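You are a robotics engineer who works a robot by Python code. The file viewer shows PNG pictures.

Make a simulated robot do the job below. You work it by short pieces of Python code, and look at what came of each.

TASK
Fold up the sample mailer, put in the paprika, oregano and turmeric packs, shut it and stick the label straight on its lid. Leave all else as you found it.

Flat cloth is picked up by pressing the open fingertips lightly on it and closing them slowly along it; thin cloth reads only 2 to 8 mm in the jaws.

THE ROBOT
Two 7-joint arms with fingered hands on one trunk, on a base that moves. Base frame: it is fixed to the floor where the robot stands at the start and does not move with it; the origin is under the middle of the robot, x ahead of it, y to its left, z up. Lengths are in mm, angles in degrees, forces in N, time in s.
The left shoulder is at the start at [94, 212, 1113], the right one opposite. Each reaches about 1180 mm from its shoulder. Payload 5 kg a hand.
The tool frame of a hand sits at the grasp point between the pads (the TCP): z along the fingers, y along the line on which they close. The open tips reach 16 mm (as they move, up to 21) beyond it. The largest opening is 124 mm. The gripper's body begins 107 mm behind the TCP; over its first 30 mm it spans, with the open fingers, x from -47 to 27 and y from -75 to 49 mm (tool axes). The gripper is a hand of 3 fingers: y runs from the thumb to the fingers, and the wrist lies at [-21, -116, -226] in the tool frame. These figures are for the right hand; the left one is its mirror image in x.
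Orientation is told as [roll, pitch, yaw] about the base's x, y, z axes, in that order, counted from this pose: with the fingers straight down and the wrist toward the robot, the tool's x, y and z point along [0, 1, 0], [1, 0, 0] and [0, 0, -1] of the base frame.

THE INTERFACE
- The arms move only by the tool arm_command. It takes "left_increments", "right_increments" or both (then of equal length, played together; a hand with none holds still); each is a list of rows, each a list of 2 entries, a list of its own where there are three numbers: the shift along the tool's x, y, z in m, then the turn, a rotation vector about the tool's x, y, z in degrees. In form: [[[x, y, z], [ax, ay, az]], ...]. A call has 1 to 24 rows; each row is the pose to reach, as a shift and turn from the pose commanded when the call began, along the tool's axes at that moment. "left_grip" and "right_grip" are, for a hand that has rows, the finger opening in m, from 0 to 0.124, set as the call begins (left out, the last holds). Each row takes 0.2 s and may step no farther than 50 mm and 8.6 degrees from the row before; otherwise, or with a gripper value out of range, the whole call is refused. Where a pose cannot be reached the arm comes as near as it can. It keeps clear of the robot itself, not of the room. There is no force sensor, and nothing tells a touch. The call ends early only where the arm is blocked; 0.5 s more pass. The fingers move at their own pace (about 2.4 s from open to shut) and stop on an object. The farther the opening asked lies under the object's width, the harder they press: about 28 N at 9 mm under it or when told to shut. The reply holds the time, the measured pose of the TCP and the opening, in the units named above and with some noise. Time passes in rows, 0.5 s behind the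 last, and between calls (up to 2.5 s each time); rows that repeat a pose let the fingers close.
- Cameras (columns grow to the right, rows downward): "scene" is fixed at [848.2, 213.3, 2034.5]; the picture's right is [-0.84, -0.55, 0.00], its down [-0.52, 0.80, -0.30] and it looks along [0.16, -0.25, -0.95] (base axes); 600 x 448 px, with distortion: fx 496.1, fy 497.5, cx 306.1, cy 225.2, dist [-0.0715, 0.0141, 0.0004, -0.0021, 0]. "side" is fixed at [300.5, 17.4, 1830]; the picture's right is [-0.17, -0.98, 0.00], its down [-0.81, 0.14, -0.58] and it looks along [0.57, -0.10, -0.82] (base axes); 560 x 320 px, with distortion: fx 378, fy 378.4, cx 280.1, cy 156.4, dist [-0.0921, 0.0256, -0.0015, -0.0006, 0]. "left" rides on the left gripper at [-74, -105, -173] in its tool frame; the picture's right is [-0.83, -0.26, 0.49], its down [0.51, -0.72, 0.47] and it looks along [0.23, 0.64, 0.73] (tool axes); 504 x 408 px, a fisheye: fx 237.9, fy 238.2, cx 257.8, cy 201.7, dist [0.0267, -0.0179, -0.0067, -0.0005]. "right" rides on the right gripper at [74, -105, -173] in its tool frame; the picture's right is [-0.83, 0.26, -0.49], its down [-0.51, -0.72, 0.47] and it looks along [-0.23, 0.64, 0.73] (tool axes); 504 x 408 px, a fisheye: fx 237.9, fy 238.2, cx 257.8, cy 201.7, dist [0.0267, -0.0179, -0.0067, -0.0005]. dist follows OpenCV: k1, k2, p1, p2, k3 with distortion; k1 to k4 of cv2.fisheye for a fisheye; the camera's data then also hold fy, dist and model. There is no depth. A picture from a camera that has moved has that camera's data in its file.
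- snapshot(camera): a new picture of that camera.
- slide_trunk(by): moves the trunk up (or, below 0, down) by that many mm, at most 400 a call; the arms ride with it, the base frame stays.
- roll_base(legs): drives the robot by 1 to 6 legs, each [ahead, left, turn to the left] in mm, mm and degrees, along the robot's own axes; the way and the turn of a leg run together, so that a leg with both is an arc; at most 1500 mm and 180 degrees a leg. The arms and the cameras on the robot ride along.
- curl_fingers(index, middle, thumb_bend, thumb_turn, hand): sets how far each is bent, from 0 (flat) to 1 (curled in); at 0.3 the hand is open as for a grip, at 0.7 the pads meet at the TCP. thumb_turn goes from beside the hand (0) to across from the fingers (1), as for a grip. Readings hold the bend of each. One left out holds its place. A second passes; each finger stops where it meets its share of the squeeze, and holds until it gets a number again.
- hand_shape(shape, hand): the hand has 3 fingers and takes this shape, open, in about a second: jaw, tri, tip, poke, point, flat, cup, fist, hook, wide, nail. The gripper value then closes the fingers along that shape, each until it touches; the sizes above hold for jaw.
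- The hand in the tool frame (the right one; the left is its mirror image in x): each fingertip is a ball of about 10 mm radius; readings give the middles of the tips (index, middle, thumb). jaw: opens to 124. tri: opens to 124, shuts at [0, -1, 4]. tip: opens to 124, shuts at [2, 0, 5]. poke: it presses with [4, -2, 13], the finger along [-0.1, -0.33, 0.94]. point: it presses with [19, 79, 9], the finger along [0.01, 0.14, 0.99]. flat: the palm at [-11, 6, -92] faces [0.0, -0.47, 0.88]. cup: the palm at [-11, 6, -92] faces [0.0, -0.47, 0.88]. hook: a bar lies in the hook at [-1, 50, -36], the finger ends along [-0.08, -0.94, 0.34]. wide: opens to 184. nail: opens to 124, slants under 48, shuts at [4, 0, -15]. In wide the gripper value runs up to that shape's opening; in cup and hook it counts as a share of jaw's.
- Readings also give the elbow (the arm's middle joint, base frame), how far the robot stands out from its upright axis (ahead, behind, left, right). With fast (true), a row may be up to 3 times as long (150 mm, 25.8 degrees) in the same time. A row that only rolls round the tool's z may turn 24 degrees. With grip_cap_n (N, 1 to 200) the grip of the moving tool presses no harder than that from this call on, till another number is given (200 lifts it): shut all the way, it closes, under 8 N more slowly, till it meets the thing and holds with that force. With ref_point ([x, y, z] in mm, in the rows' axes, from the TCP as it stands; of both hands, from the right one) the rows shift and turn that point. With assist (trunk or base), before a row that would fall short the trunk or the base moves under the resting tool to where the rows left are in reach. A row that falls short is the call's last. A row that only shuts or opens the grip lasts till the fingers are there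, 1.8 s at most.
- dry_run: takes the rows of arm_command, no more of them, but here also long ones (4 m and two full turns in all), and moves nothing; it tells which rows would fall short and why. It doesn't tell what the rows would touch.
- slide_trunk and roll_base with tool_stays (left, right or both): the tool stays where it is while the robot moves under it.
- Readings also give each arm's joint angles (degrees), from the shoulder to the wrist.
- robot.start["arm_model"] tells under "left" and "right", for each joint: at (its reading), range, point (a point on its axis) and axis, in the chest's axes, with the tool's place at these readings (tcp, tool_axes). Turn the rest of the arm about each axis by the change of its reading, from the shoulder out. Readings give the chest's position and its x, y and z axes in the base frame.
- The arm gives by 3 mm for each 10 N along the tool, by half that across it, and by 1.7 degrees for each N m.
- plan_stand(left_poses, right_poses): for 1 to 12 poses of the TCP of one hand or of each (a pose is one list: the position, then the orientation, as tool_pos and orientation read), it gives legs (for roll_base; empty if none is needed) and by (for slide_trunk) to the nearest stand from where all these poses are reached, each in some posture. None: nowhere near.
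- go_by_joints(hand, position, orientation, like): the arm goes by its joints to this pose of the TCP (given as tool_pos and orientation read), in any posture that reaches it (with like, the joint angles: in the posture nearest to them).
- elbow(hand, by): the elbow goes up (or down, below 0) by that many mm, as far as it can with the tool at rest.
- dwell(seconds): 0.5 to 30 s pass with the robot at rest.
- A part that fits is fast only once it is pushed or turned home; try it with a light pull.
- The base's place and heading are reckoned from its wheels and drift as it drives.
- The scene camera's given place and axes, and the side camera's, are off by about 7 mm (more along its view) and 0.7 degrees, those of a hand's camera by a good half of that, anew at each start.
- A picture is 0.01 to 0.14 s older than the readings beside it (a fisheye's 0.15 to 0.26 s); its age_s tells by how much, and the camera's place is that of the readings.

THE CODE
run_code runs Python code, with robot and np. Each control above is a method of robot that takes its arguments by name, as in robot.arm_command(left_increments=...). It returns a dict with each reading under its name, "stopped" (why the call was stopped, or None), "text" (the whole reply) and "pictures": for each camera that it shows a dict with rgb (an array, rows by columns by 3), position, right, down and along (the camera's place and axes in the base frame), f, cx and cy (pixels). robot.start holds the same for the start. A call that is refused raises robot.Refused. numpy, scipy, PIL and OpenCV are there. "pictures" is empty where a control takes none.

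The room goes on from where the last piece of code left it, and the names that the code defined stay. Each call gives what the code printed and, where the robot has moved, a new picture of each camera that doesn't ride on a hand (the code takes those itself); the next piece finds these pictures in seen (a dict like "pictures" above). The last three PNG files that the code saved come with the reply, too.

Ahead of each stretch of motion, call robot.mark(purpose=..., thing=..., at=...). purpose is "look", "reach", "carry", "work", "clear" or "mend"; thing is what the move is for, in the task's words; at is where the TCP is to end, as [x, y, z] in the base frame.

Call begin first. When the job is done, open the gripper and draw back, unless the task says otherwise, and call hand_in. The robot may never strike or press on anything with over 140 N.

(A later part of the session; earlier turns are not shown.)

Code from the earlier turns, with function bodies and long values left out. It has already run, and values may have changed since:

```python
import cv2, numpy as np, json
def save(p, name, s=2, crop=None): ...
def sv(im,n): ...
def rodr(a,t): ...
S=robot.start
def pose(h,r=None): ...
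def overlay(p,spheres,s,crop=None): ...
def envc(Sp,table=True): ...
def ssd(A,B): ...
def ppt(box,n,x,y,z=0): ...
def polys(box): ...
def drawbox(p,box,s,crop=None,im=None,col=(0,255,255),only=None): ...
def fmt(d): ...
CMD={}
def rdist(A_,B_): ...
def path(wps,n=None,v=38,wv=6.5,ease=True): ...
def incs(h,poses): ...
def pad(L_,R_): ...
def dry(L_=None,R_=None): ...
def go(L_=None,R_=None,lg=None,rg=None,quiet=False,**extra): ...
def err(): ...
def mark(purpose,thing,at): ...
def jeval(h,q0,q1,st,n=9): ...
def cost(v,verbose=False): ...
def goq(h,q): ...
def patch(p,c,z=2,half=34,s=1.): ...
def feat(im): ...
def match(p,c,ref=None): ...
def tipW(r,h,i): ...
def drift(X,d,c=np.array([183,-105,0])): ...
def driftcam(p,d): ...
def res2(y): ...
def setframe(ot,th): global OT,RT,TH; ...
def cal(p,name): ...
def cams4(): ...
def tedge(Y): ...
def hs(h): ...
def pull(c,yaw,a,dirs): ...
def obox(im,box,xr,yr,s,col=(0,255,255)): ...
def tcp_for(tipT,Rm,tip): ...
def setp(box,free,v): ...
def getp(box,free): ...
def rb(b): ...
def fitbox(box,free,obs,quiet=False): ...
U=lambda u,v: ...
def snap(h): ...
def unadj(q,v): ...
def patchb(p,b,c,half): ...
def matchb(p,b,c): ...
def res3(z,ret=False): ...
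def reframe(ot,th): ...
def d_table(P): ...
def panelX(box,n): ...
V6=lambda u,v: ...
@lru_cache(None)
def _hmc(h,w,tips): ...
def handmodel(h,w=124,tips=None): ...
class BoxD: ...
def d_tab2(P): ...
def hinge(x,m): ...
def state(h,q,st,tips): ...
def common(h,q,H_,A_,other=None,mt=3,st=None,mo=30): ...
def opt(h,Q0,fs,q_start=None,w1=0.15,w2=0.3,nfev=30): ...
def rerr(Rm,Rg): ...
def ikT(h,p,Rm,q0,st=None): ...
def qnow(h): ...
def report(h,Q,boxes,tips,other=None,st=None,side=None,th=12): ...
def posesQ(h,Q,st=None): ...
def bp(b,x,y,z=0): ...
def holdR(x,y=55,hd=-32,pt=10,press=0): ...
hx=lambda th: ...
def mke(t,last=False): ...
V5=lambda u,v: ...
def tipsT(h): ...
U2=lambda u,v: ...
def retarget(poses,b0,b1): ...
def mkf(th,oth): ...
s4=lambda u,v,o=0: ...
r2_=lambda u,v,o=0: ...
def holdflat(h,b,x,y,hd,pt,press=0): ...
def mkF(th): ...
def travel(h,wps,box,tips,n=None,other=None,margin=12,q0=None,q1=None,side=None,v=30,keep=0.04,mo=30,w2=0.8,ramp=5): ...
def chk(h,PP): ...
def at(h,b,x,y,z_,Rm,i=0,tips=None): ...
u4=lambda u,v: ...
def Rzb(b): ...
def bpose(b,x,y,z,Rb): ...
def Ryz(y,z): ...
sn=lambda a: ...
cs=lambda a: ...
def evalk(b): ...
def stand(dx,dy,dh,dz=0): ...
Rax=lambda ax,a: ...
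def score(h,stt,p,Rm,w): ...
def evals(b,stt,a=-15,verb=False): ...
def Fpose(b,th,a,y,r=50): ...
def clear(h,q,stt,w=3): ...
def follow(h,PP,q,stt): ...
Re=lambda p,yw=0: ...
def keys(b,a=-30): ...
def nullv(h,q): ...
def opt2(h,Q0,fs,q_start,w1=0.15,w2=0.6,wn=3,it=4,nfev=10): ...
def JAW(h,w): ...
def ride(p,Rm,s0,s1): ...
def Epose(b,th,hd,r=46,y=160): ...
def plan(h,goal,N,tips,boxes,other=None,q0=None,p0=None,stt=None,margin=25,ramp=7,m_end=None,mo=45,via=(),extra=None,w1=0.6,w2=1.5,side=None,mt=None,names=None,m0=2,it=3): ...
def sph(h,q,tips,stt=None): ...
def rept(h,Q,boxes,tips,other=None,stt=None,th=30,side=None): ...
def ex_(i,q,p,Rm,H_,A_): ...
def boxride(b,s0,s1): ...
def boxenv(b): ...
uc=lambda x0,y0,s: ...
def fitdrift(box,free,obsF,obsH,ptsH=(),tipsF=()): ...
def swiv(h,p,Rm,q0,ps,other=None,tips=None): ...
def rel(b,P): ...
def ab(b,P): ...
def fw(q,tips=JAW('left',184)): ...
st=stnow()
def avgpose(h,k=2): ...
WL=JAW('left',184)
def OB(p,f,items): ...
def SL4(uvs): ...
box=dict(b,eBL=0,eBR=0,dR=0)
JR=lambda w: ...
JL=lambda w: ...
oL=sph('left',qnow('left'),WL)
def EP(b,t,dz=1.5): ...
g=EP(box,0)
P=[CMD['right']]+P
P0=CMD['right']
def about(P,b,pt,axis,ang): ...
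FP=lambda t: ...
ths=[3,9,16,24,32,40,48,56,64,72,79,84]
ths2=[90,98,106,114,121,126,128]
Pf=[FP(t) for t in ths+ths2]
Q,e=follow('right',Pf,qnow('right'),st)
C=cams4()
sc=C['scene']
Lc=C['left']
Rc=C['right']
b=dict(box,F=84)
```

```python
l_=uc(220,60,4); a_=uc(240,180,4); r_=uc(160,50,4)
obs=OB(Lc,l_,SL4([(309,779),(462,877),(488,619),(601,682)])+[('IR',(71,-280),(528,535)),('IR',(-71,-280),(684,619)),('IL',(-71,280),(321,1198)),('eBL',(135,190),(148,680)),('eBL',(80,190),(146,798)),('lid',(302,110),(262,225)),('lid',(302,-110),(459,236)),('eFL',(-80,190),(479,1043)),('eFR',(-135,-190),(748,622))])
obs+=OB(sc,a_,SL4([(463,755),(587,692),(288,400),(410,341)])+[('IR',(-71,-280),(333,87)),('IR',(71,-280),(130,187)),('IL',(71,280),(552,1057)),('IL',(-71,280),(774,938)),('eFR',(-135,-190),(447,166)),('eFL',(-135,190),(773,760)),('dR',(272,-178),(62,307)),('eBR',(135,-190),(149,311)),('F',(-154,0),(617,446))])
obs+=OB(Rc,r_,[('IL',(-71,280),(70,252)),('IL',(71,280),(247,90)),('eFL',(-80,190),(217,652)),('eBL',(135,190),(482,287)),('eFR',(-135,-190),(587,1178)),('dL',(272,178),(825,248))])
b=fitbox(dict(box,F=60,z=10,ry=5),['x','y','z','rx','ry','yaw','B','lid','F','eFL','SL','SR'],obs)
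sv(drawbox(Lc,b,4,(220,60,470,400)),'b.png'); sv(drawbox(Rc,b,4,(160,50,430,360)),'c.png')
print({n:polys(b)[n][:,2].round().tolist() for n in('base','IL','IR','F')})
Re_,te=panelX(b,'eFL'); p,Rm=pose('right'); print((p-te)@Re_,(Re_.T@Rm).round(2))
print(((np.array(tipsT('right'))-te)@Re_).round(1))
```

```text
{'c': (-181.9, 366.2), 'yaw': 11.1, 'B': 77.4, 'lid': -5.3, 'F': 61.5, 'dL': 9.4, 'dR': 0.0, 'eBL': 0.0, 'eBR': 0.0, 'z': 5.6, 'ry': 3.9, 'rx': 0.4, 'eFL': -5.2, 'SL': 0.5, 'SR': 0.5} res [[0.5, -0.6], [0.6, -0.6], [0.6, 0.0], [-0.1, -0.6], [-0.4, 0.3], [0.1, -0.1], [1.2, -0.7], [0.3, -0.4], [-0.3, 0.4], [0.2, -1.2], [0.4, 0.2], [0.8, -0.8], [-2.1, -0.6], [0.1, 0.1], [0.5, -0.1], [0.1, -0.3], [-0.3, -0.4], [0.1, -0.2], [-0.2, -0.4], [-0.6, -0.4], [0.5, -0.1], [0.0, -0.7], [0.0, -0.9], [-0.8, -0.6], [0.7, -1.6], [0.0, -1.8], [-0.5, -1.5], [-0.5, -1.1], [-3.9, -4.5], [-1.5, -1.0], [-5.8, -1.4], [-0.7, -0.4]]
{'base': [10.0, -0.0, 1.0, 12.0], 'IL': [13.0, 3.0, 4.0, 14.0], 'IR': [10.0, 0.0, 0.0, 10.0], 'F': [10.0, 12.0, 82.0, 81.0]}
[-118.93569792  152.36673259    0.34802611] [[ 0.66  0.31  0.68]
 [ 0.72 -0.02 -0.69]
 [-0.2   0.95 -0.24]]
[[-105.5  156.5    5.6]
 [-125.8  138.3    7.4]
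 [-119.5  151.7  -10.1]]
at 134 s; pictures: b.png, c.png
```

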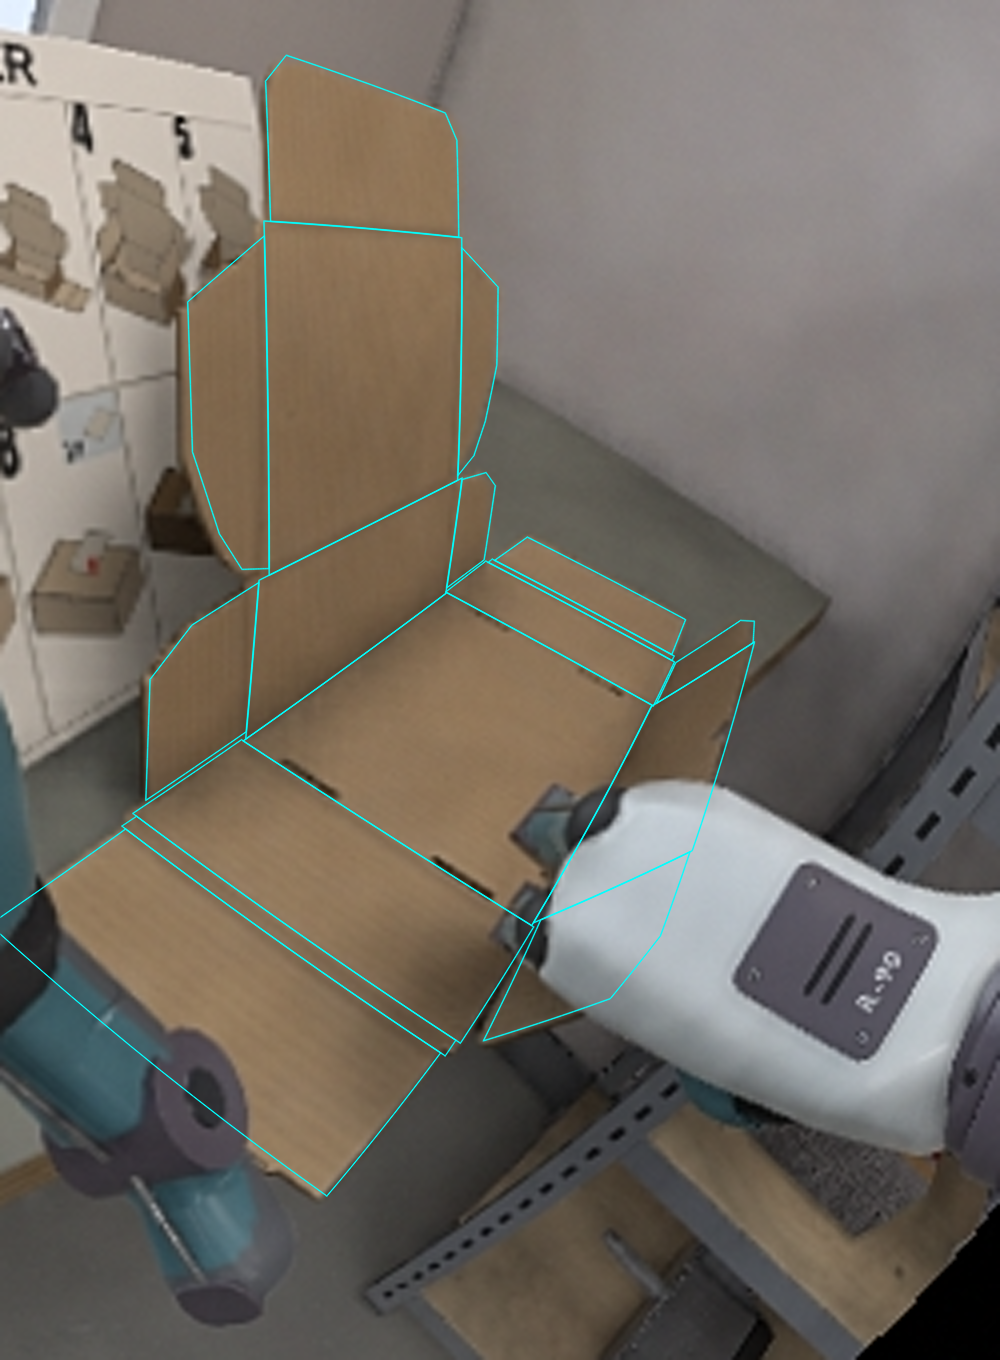

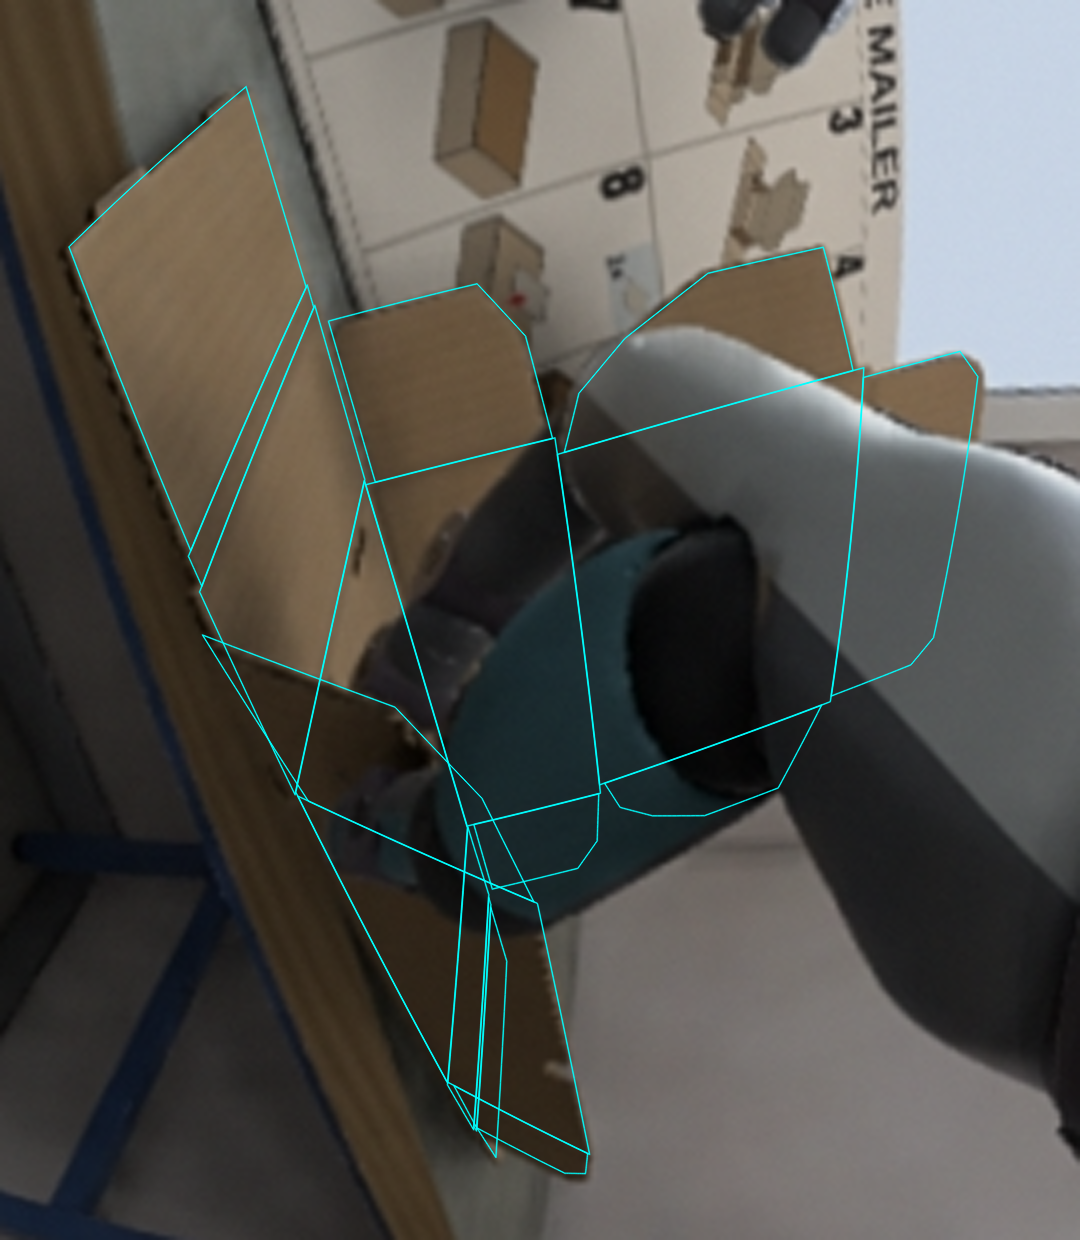

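```python
bnow=dict(b); P1=CMD['right']
o=ppt(bnow,'base',-76,0); ax=panelX(bnow,'base')[0][:,1]
def FP2(d,drop): 
    M=rodr(ax,np.radians(d)); return o+M@(P1[0]-o)-[0,0,drop],M@P1[1]
ds=[4,11,19,27,35,43,50,56,60]; drops=[1,2,3,4,5,5,5,5,5]
P=[FP2(d,z) for d,z in zip(ds,drops)]; Q,e=follow('right',P,qnow('right'),st); print(e)
BB=[dict(bnow,F=bnow['F']+d+z*0.38,z=bnow['z']-z/2,ry=bnow['ry']-z*0.38) for d,z in zip(ds,drops)]
tp=np.array(S['right_fingertips'])
rept('right',Q,BB,tp,oL,th=25)
H_=state('right',Q[-1],st,tp)[2]; print(((H_[:,:3]-[*bnow['c'],0])@Rzb(bnow)).round()[[0,1,6,8,9,10,11]])
D=np.linalg.norm(H_[:,None,:3]-oL[None,:,:3],axis=2)-H_[:,3,None]-oL[None,:,3]; print(np.unravel_index(D.argmin(),D.shape),D.min())
sv(overlay(Lc,hs('right'),3,(300,200,504,400)),'a.png'); sv(overlay(sc,hs('right'),6,(390,325,540,430)),'b.png')
```

```text
0.02343236432971885
0 [-92, 152, 49] [88, 26, -94, 111, 9, -67, 24]  | F:11#19 eFL:-5#13 SL:17#13
1 [-88, 152, 50] [91, 23, -95, 109, 17, -71, 19]  | F:11#19 eFL:-5#13 SL:17#13
2 [-82, 152, 50] [94, 19, -96, 105, 26, -74, 14] table:43 | F:11#19 eFL:-5#13 SL:17#13
3 [-76, 152, 49] [96, 15, -97, 100, 33, -78, 9] table:36 | F:11#19 eFL:-5#13 SL:17#13
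4 [-70, 152, 48] [97, 11, -97, 95, 39, -82, 4] table:29 oth:75 | F:11#19 eFL:-5#13 SL:16#13 TL:23#10
5 [-65, 152, 47] [98, 7, -98, 89, 45, -85, -2] table:22 oth:61 | F:11#19 eFL:-5#13 SL:15#13 TL:17#10 IL:21#10
6 [-60, 152, 45] [99, 4, -99, 84, 49, -89, -7] table:16 oth:48 | F:11#19 eFL:-5#13 SL:9#10 TL:11#10 IL:16#10
7 [-56, 152, 43] [99, 0, -100, 78, 52, -91, -11] table:10 oth:28 | F:11#19 eFL:-5#13 SL:3#10 TL:6#10 IL:11#10
8 [-54, 152, 42] [99, -2, -101, 75, 54, -93, -14] table:6 oth:16 | F:11#19 eFL:-5#13 SL:-1#10 TL:2#10 IL:8#9
[[ 15. 287. 247.]
 [ 10. 259. 200.]
 [-65. 328. 186.]
 [  1. 213.  35.]
 [-10. 199.  27.]
 [-18. 187.  20.]
 [-32. 176.  23.]]
(np.int64(0), np.int64(8)) 16.076348355722928
at 134 s; pictures: a.png, b.png
```

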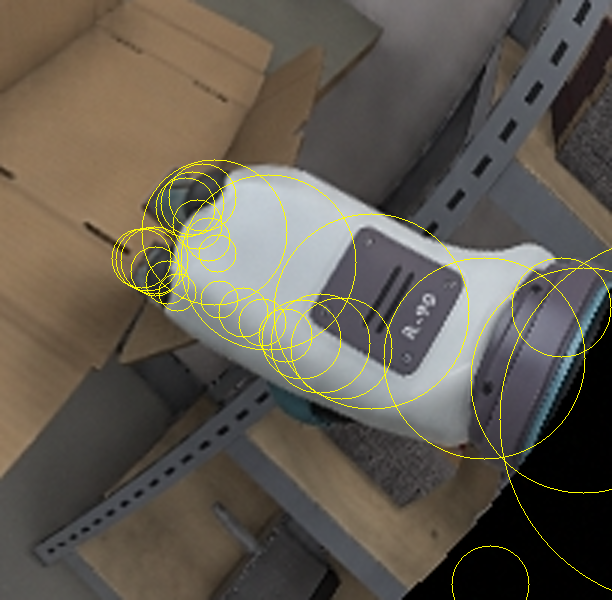

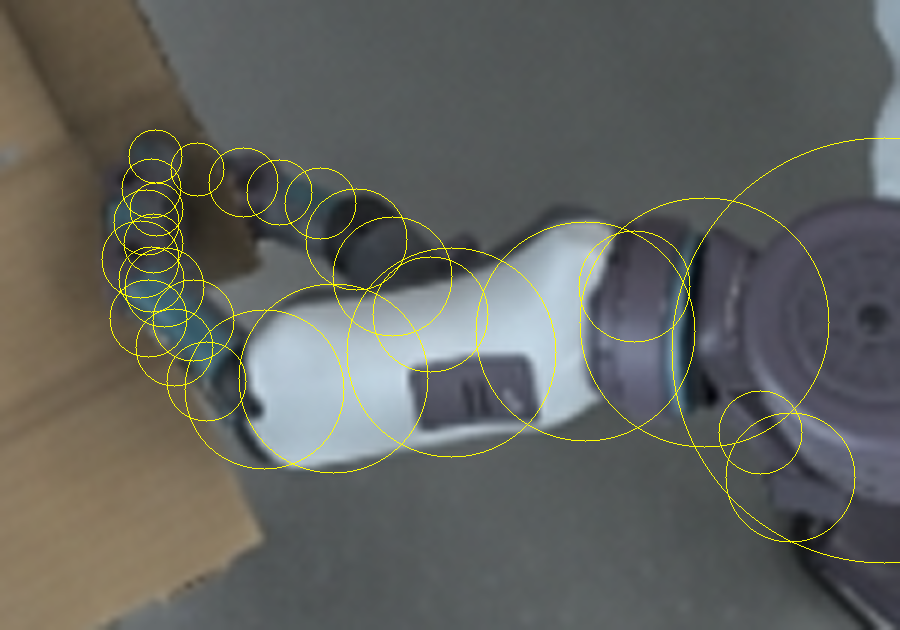

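```python
ds=[4,11,19,27,35,43,50,56,59]; P=[FP2(d,z) for d,z in zip(ds,drops)]
gL=(CMD['left'][0]+[0,50,-15],CMD['left'][1]); PL=path([CMD['left'],gL],n=6); QL,e=follow('left',PL,qnow('left'),st); oL2=sph('left',QL[-1],WL); print(e,QL[-1].round(),fmt(envc(oL2)),ssd(oL2,sph('right',Q[-1],tp)))
mark('work','front wall of the sample mailer',P[-1][0])
go(PL,P)
C=cams4(); sc=C['scene']; Lc=C['left']; Rc=C['right']; sd=C['side']; b=BB[-1]
sv(drawbox(sc,b,4,(240,180,490,448)),'a.png'); sv(drawbox(Lc,b,4,(200,60,450,400)),'b.png'); sv(drawbox(sd,b,4,(130,85,380,320)),'c.png')
```

```text
0.2118413300814099 [ 12.  15.  21. 132.  40. -62.  37.] shelf:602 board:48 wall:561 table:122 53.33734480209819
t 136.3 stopped: None base [-22.6, -51.3, -0.2]
left T [-212.6  716.3  121.3] [-48.9 -11.6 -19.2] w 183.6 wide q [ 11  15  21 132  40 -62  37] elb [-570. 1179.   -4.]
right T [-264.5  505.1   43.3] [-39.7  52.6  17.6] w 0.2 jaw q [  98   -1 -100   76   52  -93  -13] elb [-616.  458.  342.]
  left meas-cmd [-0.6 -0.5  0.4] [ 0.1 -0.3  0.1] tips [[-9, 101, -19], [16, 102, -18], [0, -103, -20]]
  right meas-cmd [-0.4  0.4  1.1] [-0.1 -0.3  0.2] tips [[11, 9, 5], [-14, 5, 3], [1, -10, 3]]
at 136 s; pictures: scene, side, a.png, b.png, c.png
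```

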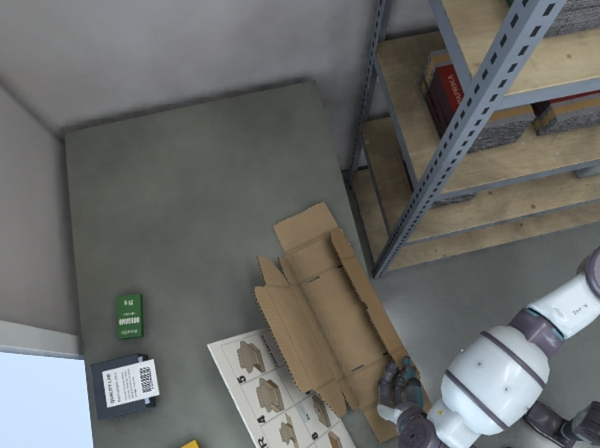

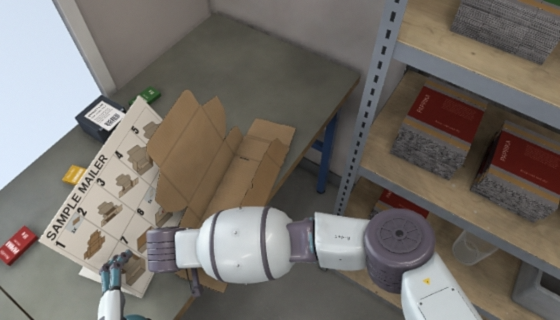

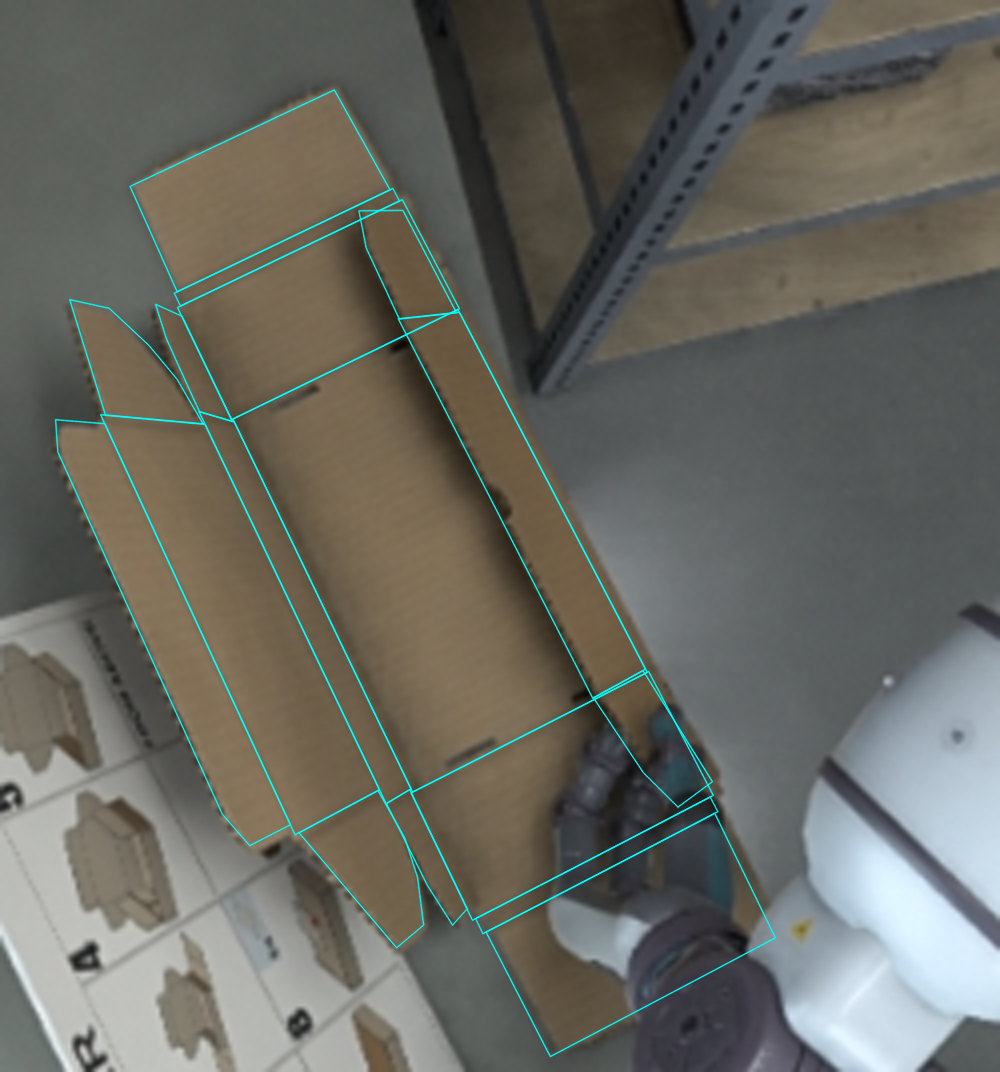

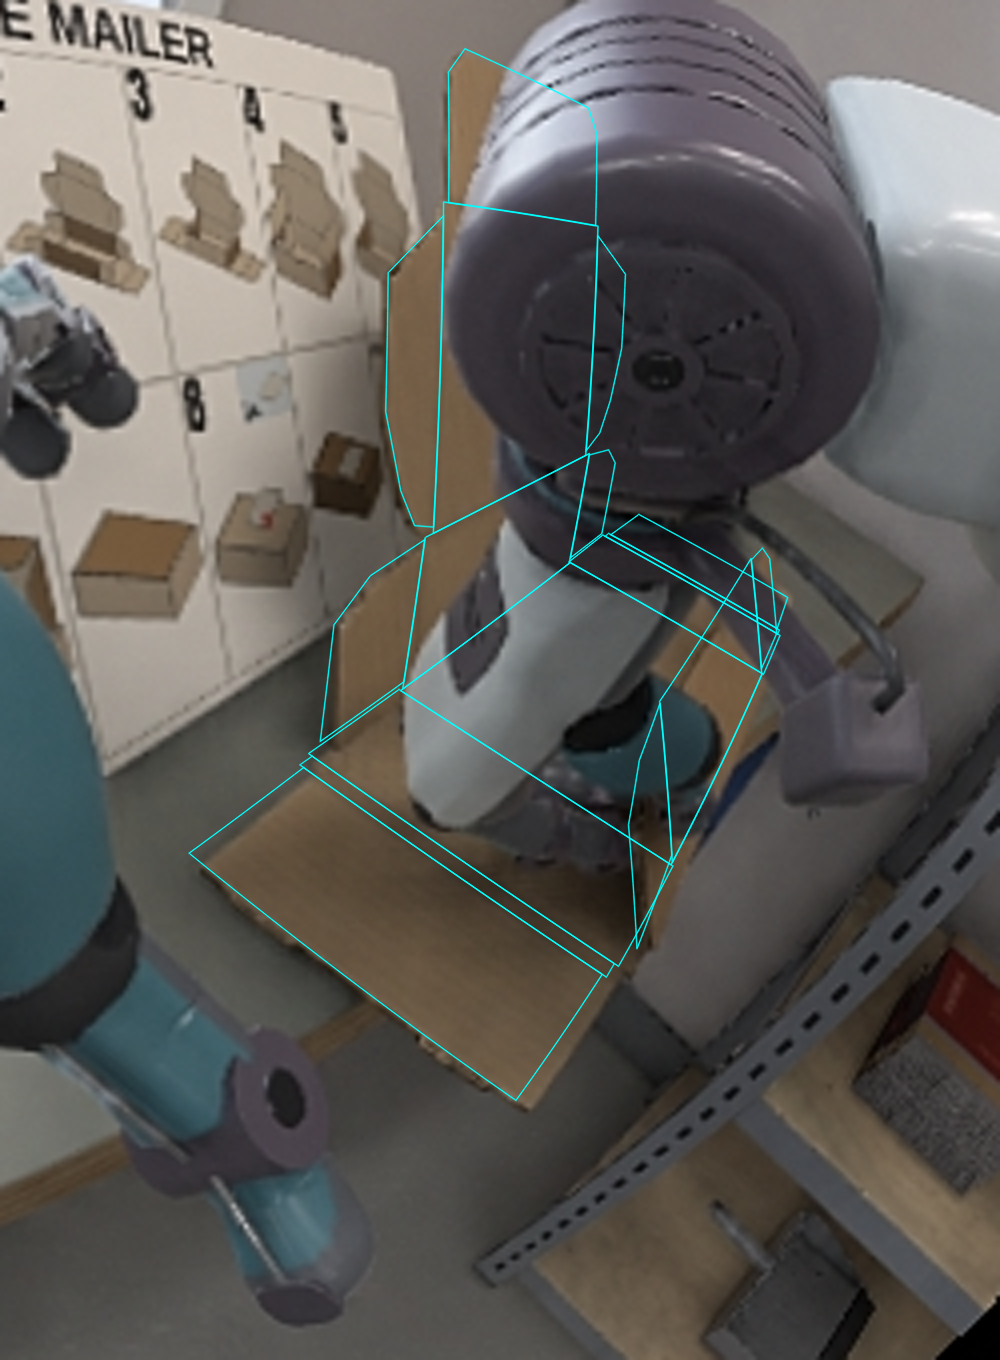

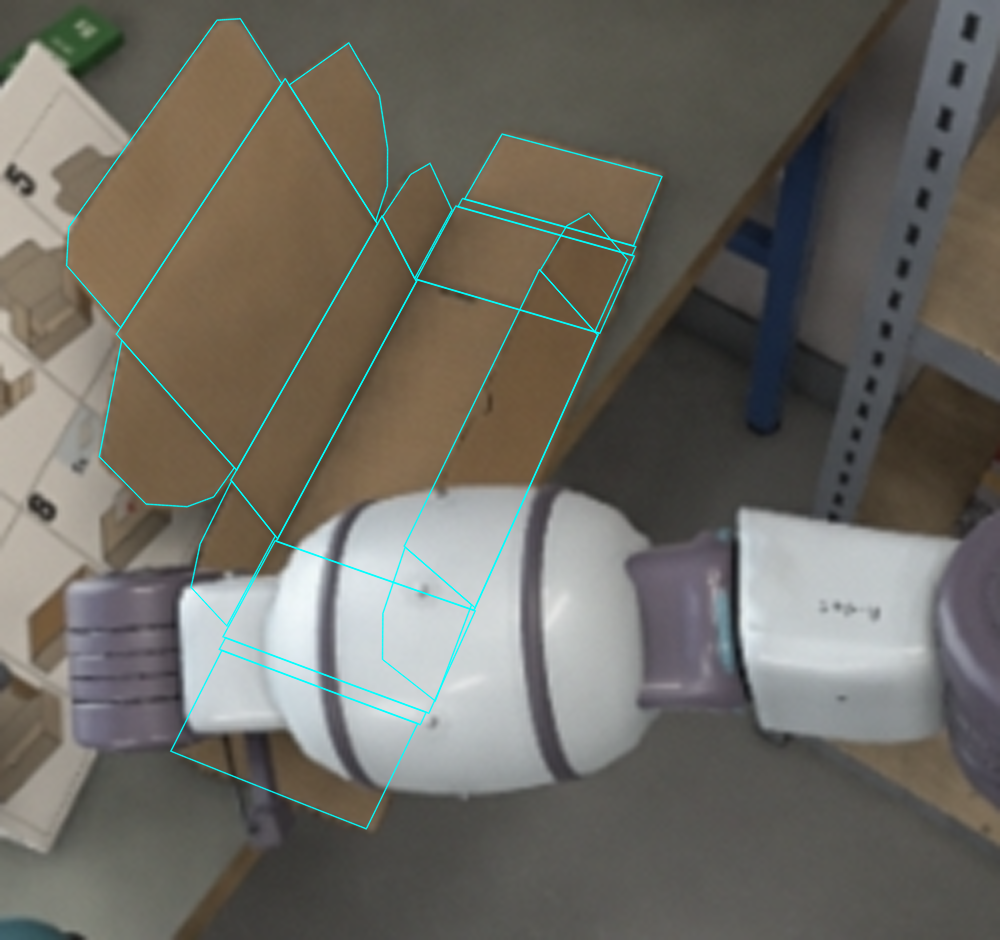

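```python
P=[FP2(d,5) for d in(55,48,40,32,24,16,9,3,0)]
mark('work','front wall of the sample mailer',P[-1][0])
go(None,P)
C=cams4(); sc=C['scene']; Lc=C['left']; Rc=C['right']; sd=C['side']; b=dict(bnow,F=84,z=1.5,ry=0,rx=0,eFL=0,SL=0,SR=0,c=(-185,366))
sv(drawbox(sc,b,4,(240,180,490,448)),'a.png'); save(sc,'b.png',4,(240,180,490,448)); save(Lc,'c.png',4,(200,60,450,400))
```

```text
t 138.5 stopped: None base [-22.6, -51.3, -0.2]
left T [-212.4  716.4  120.8] [-48.9 -11.5 -19.2] w 183.6 wide q [ 11  15  21 132  40 -62  37] elb [-573. 1181.   -7.]
right T [-305.4  497.1   42.9] [-45.1  -5.8  14.6] w 0.2 jaw q [ 86  27 -95 112   4 -66  28] elb [-829.  352.  268.]
  left meas-cmd [-0.4 -0.4 -0.1] [ 0.1 -0.2  0.1] tips [[-9, 101, -19], [16, 102, -18], [0, -103, -20]]
  right meas-cmd [-1.2  0.3 -0.6] [-0.2  0.1 -0.1] tips [[6, 6, 4], [-15, 11, 6], [-5, -10, 3]]
at 139 s; pictures: scene, side, a.png, b.png, c.png
```

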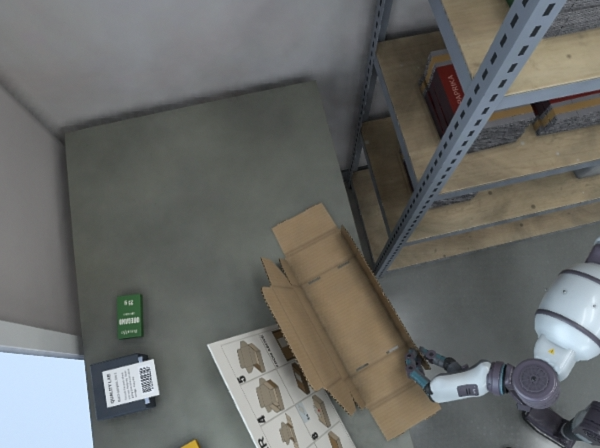

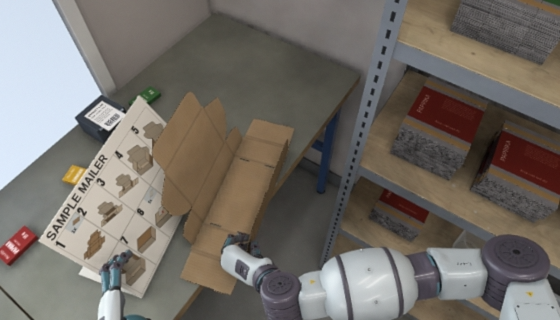

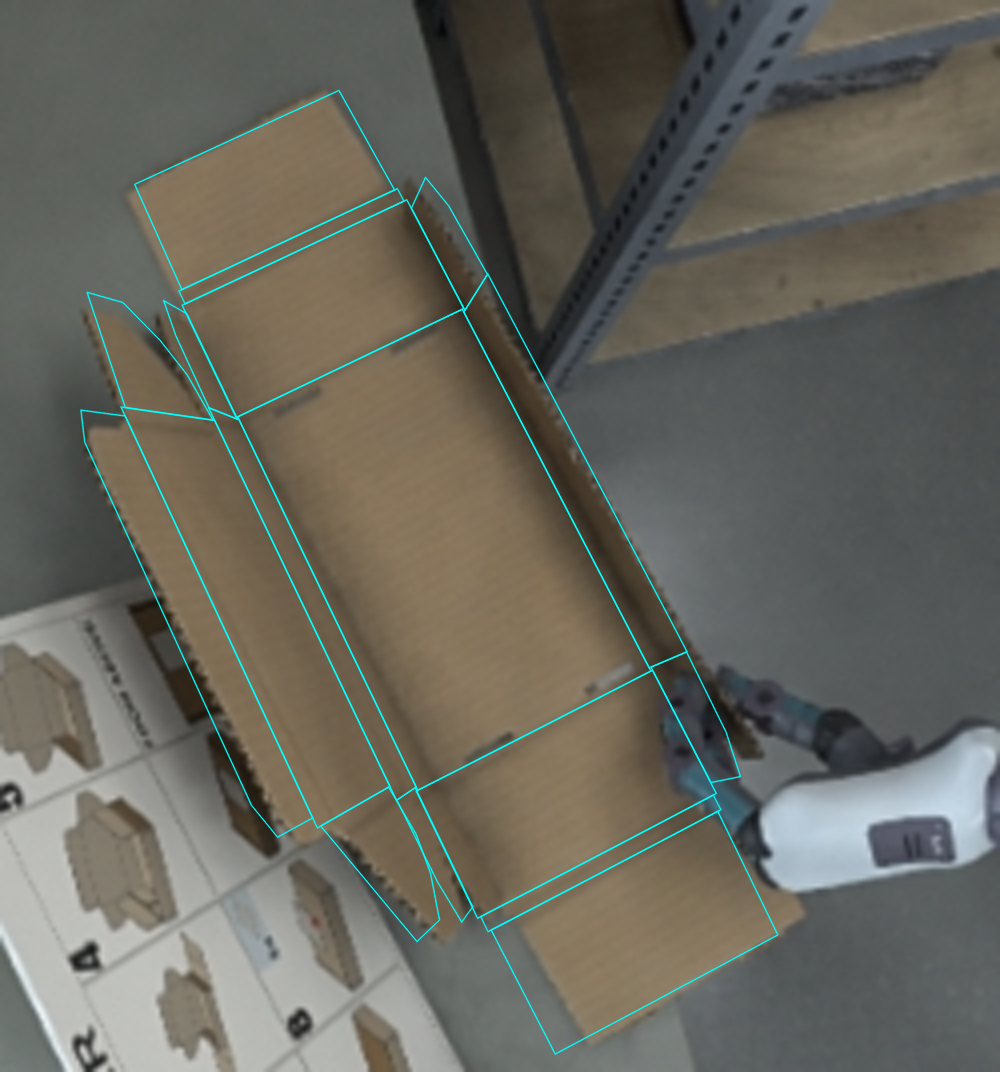

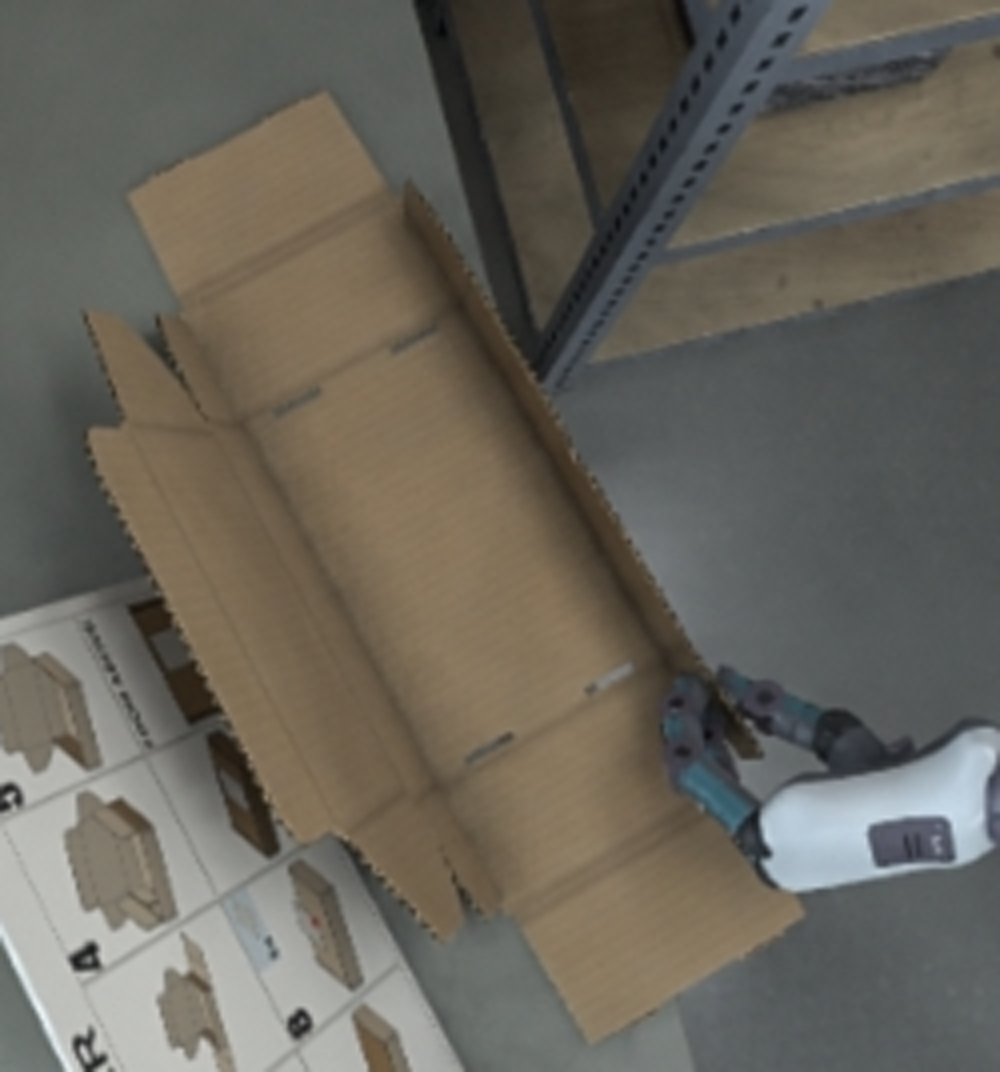

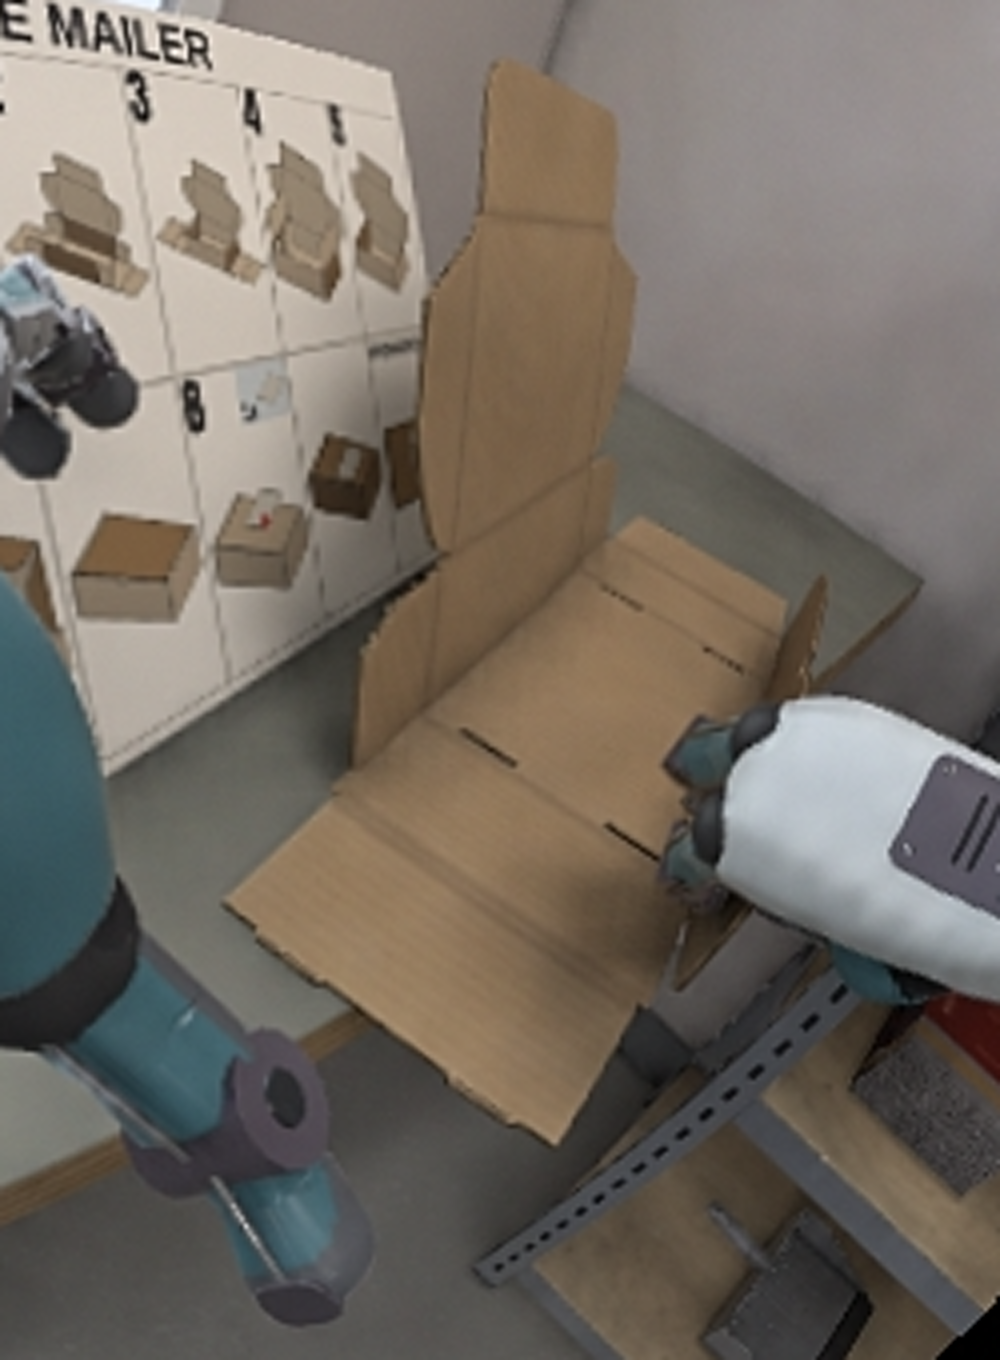

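```python
l_=uc(200,60,4); a_=uc(240,180,4)
obs=OB(Lc,l_,SL4([(488,748),None,(621,599),(723,660)])+[('IR',(71,-280),(639,516)),('IR',(-71,-280),(786,601)),('IL',(-71,280),(556,1146)),('IL',(71,280),(222,904)),('eBL',(135,190),(364,652)),('eBL',(80,190),(353,768)),('lid',(302,110),(477,217)),('lid',(302,-110),(612,230)),('eFL',(-80,190),(674,989)),('eFR',(-135,-190),(822,576))])
obs+=OB(sc,a_,SL4([(489,749),(609,679),(297,403),(415,340)])+[('IR',(-71,-280),(328,92)),('IR',(71,-280),(128,193)),('IL',(71,280),(591,1045)),('IL',(-71,280),(805,912)),('eFR',(-135,-190),(410,180)),('eFL',(-135,190),(760,757)),('dR',(272,-178),(84,311)),('eBR',(135,-190),(159,315)),('F',(-154,0),(573,452))])
b=fitbox(dict(b,F=88),['x','y','z','rx','ry','yaw','B','lid','F','eFL'],obs)
sv(drawbox(Lc,b,4,(200,60,450,400)),'b.png')
```

```text
{'c': (-192.6, 365.4), 'yaw': 13.5, 'B': 73.7, 'lid': -1.0, 'F': 91.6, 'dL': 9.4, 'dR': 0.0, 'eBL': 0.0, 'eBR': 0.0, 'z': -0.4, 'ry': -0.1, 'rx': 0.2, 'eFL': -6.0, 'SL': 0.0, 'SR': 0.0} res [[-0.0, 0.2], [-1.0, -0.9], [-0.9, -0.6], [-1.0, -0.3], [-1.0, 0.1], [1.2, -0.3], [1.1, -0.4], [-1.0, 0.5], [-1.2, 1.0], [-0.1, -0.8], [-0.6, -0.4], [-0.3, 0.3], [-1.9, 0.0], [0.1, -0.3], [0.3, 0.0], [0.5, -0.7], [0.2, -0.5], [0.5, -0.1], [0.6, 0.1], [-0.6, -0.6], [-0.2, 0.4], [-0.0, 0.0], [0.2, -0.0], [0.4, -1.3], [0.3, -0.9], [1.1, 0.9]]
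at 139 s; pictures: b.png
```

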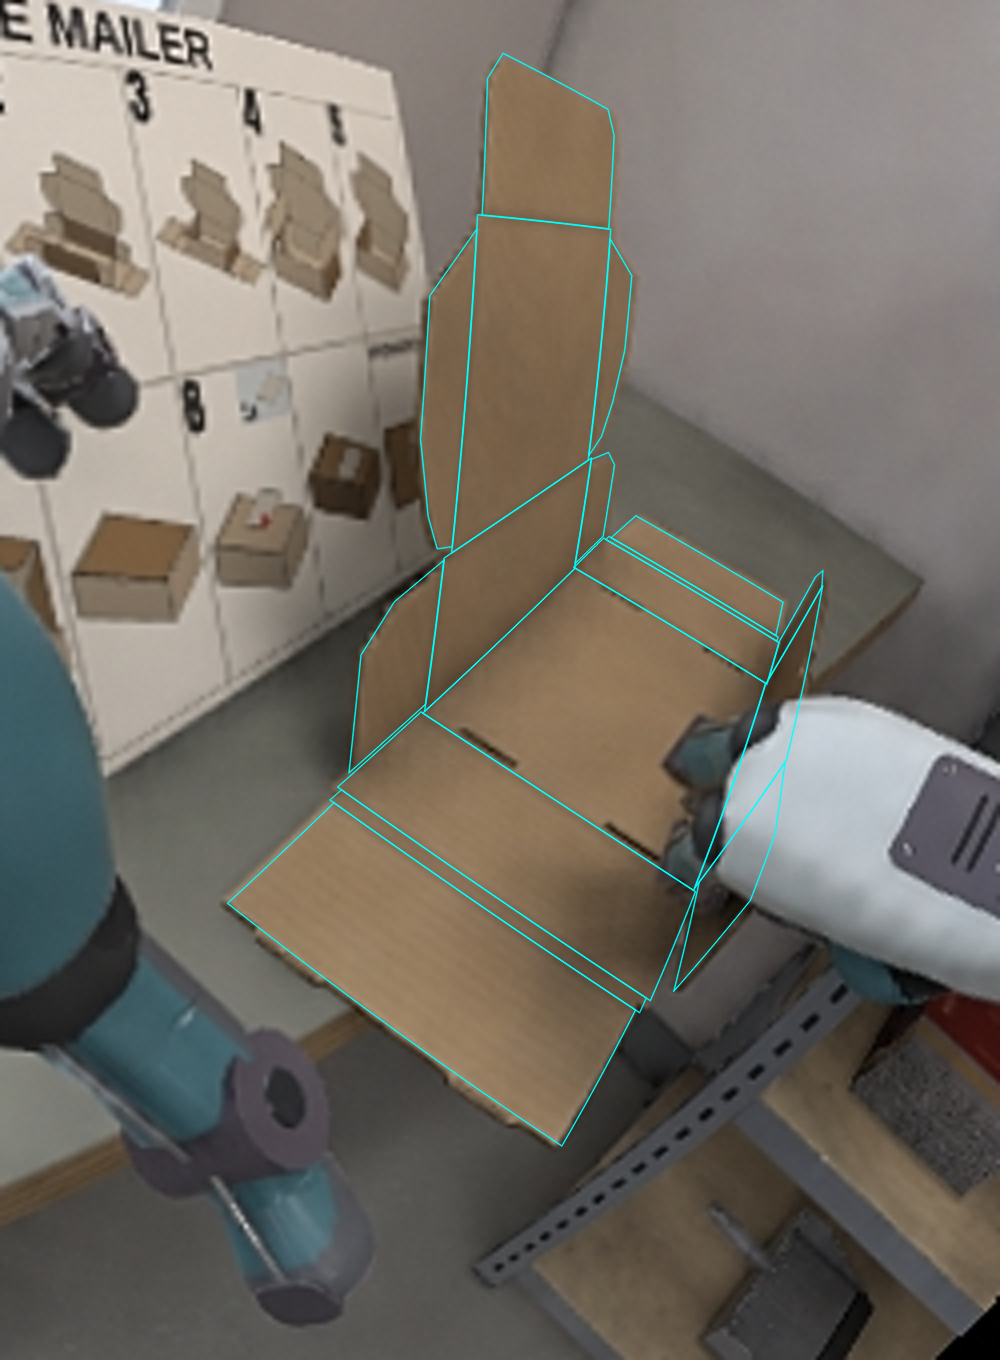

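```python
box=dict(c=b['c'],yaw=b['yaw'],B=73.7,lid=-0.5,F=90,dL=9)
mark('clear','front wall of the sample mailer',CMD['right'][0])
go(None,[(CMD['right'][0]+[0,0,2],CMD['right'][1])]*3,rg=44)
C=cams4(); sc=C['scene']; Lc=C['left']; Rc=C['right']; sd=C['side']
sv(drawbox(sc,box,4,(240,180,490,448)),'a.png'); save(sc,'b.png',4,(240,180,490,448)); sv(drawbox(Lc,box,4,(200,60,450,400)),'c.png')
```

```text
t 140.3 stopped: None base [-22.6, -51.3, -0.2]
left T [-212.4  716.4  121.2] [-49.  -11.7 -19.3] w 183.6 wide q [ 11  15  21 132  40 -62  37] elb [-573. 1181.   -7.]
right T [-305.   497.1   44.4] [-45.3  -5.7  14.6] w 43.0 jaw q [ 87  27 -95 112   4 -66  28] elb [-830.  352.  270.]
  left meas-cmd [-0.4 -0.4  0.3] [-0.  -0.4 -0. ] tips [[-9, 101, -19], [16, 102, -18], [0, -103, -20]]
  right meas-cmd [-0.7  0.3 -1.1] [-0.4  0.2 -0.1] tips [[8, 31, 5], [-15, 33, 6], [0, -33, 4]]
at 140 s; pictures: scene, side, a.png, b.png, c.png
```

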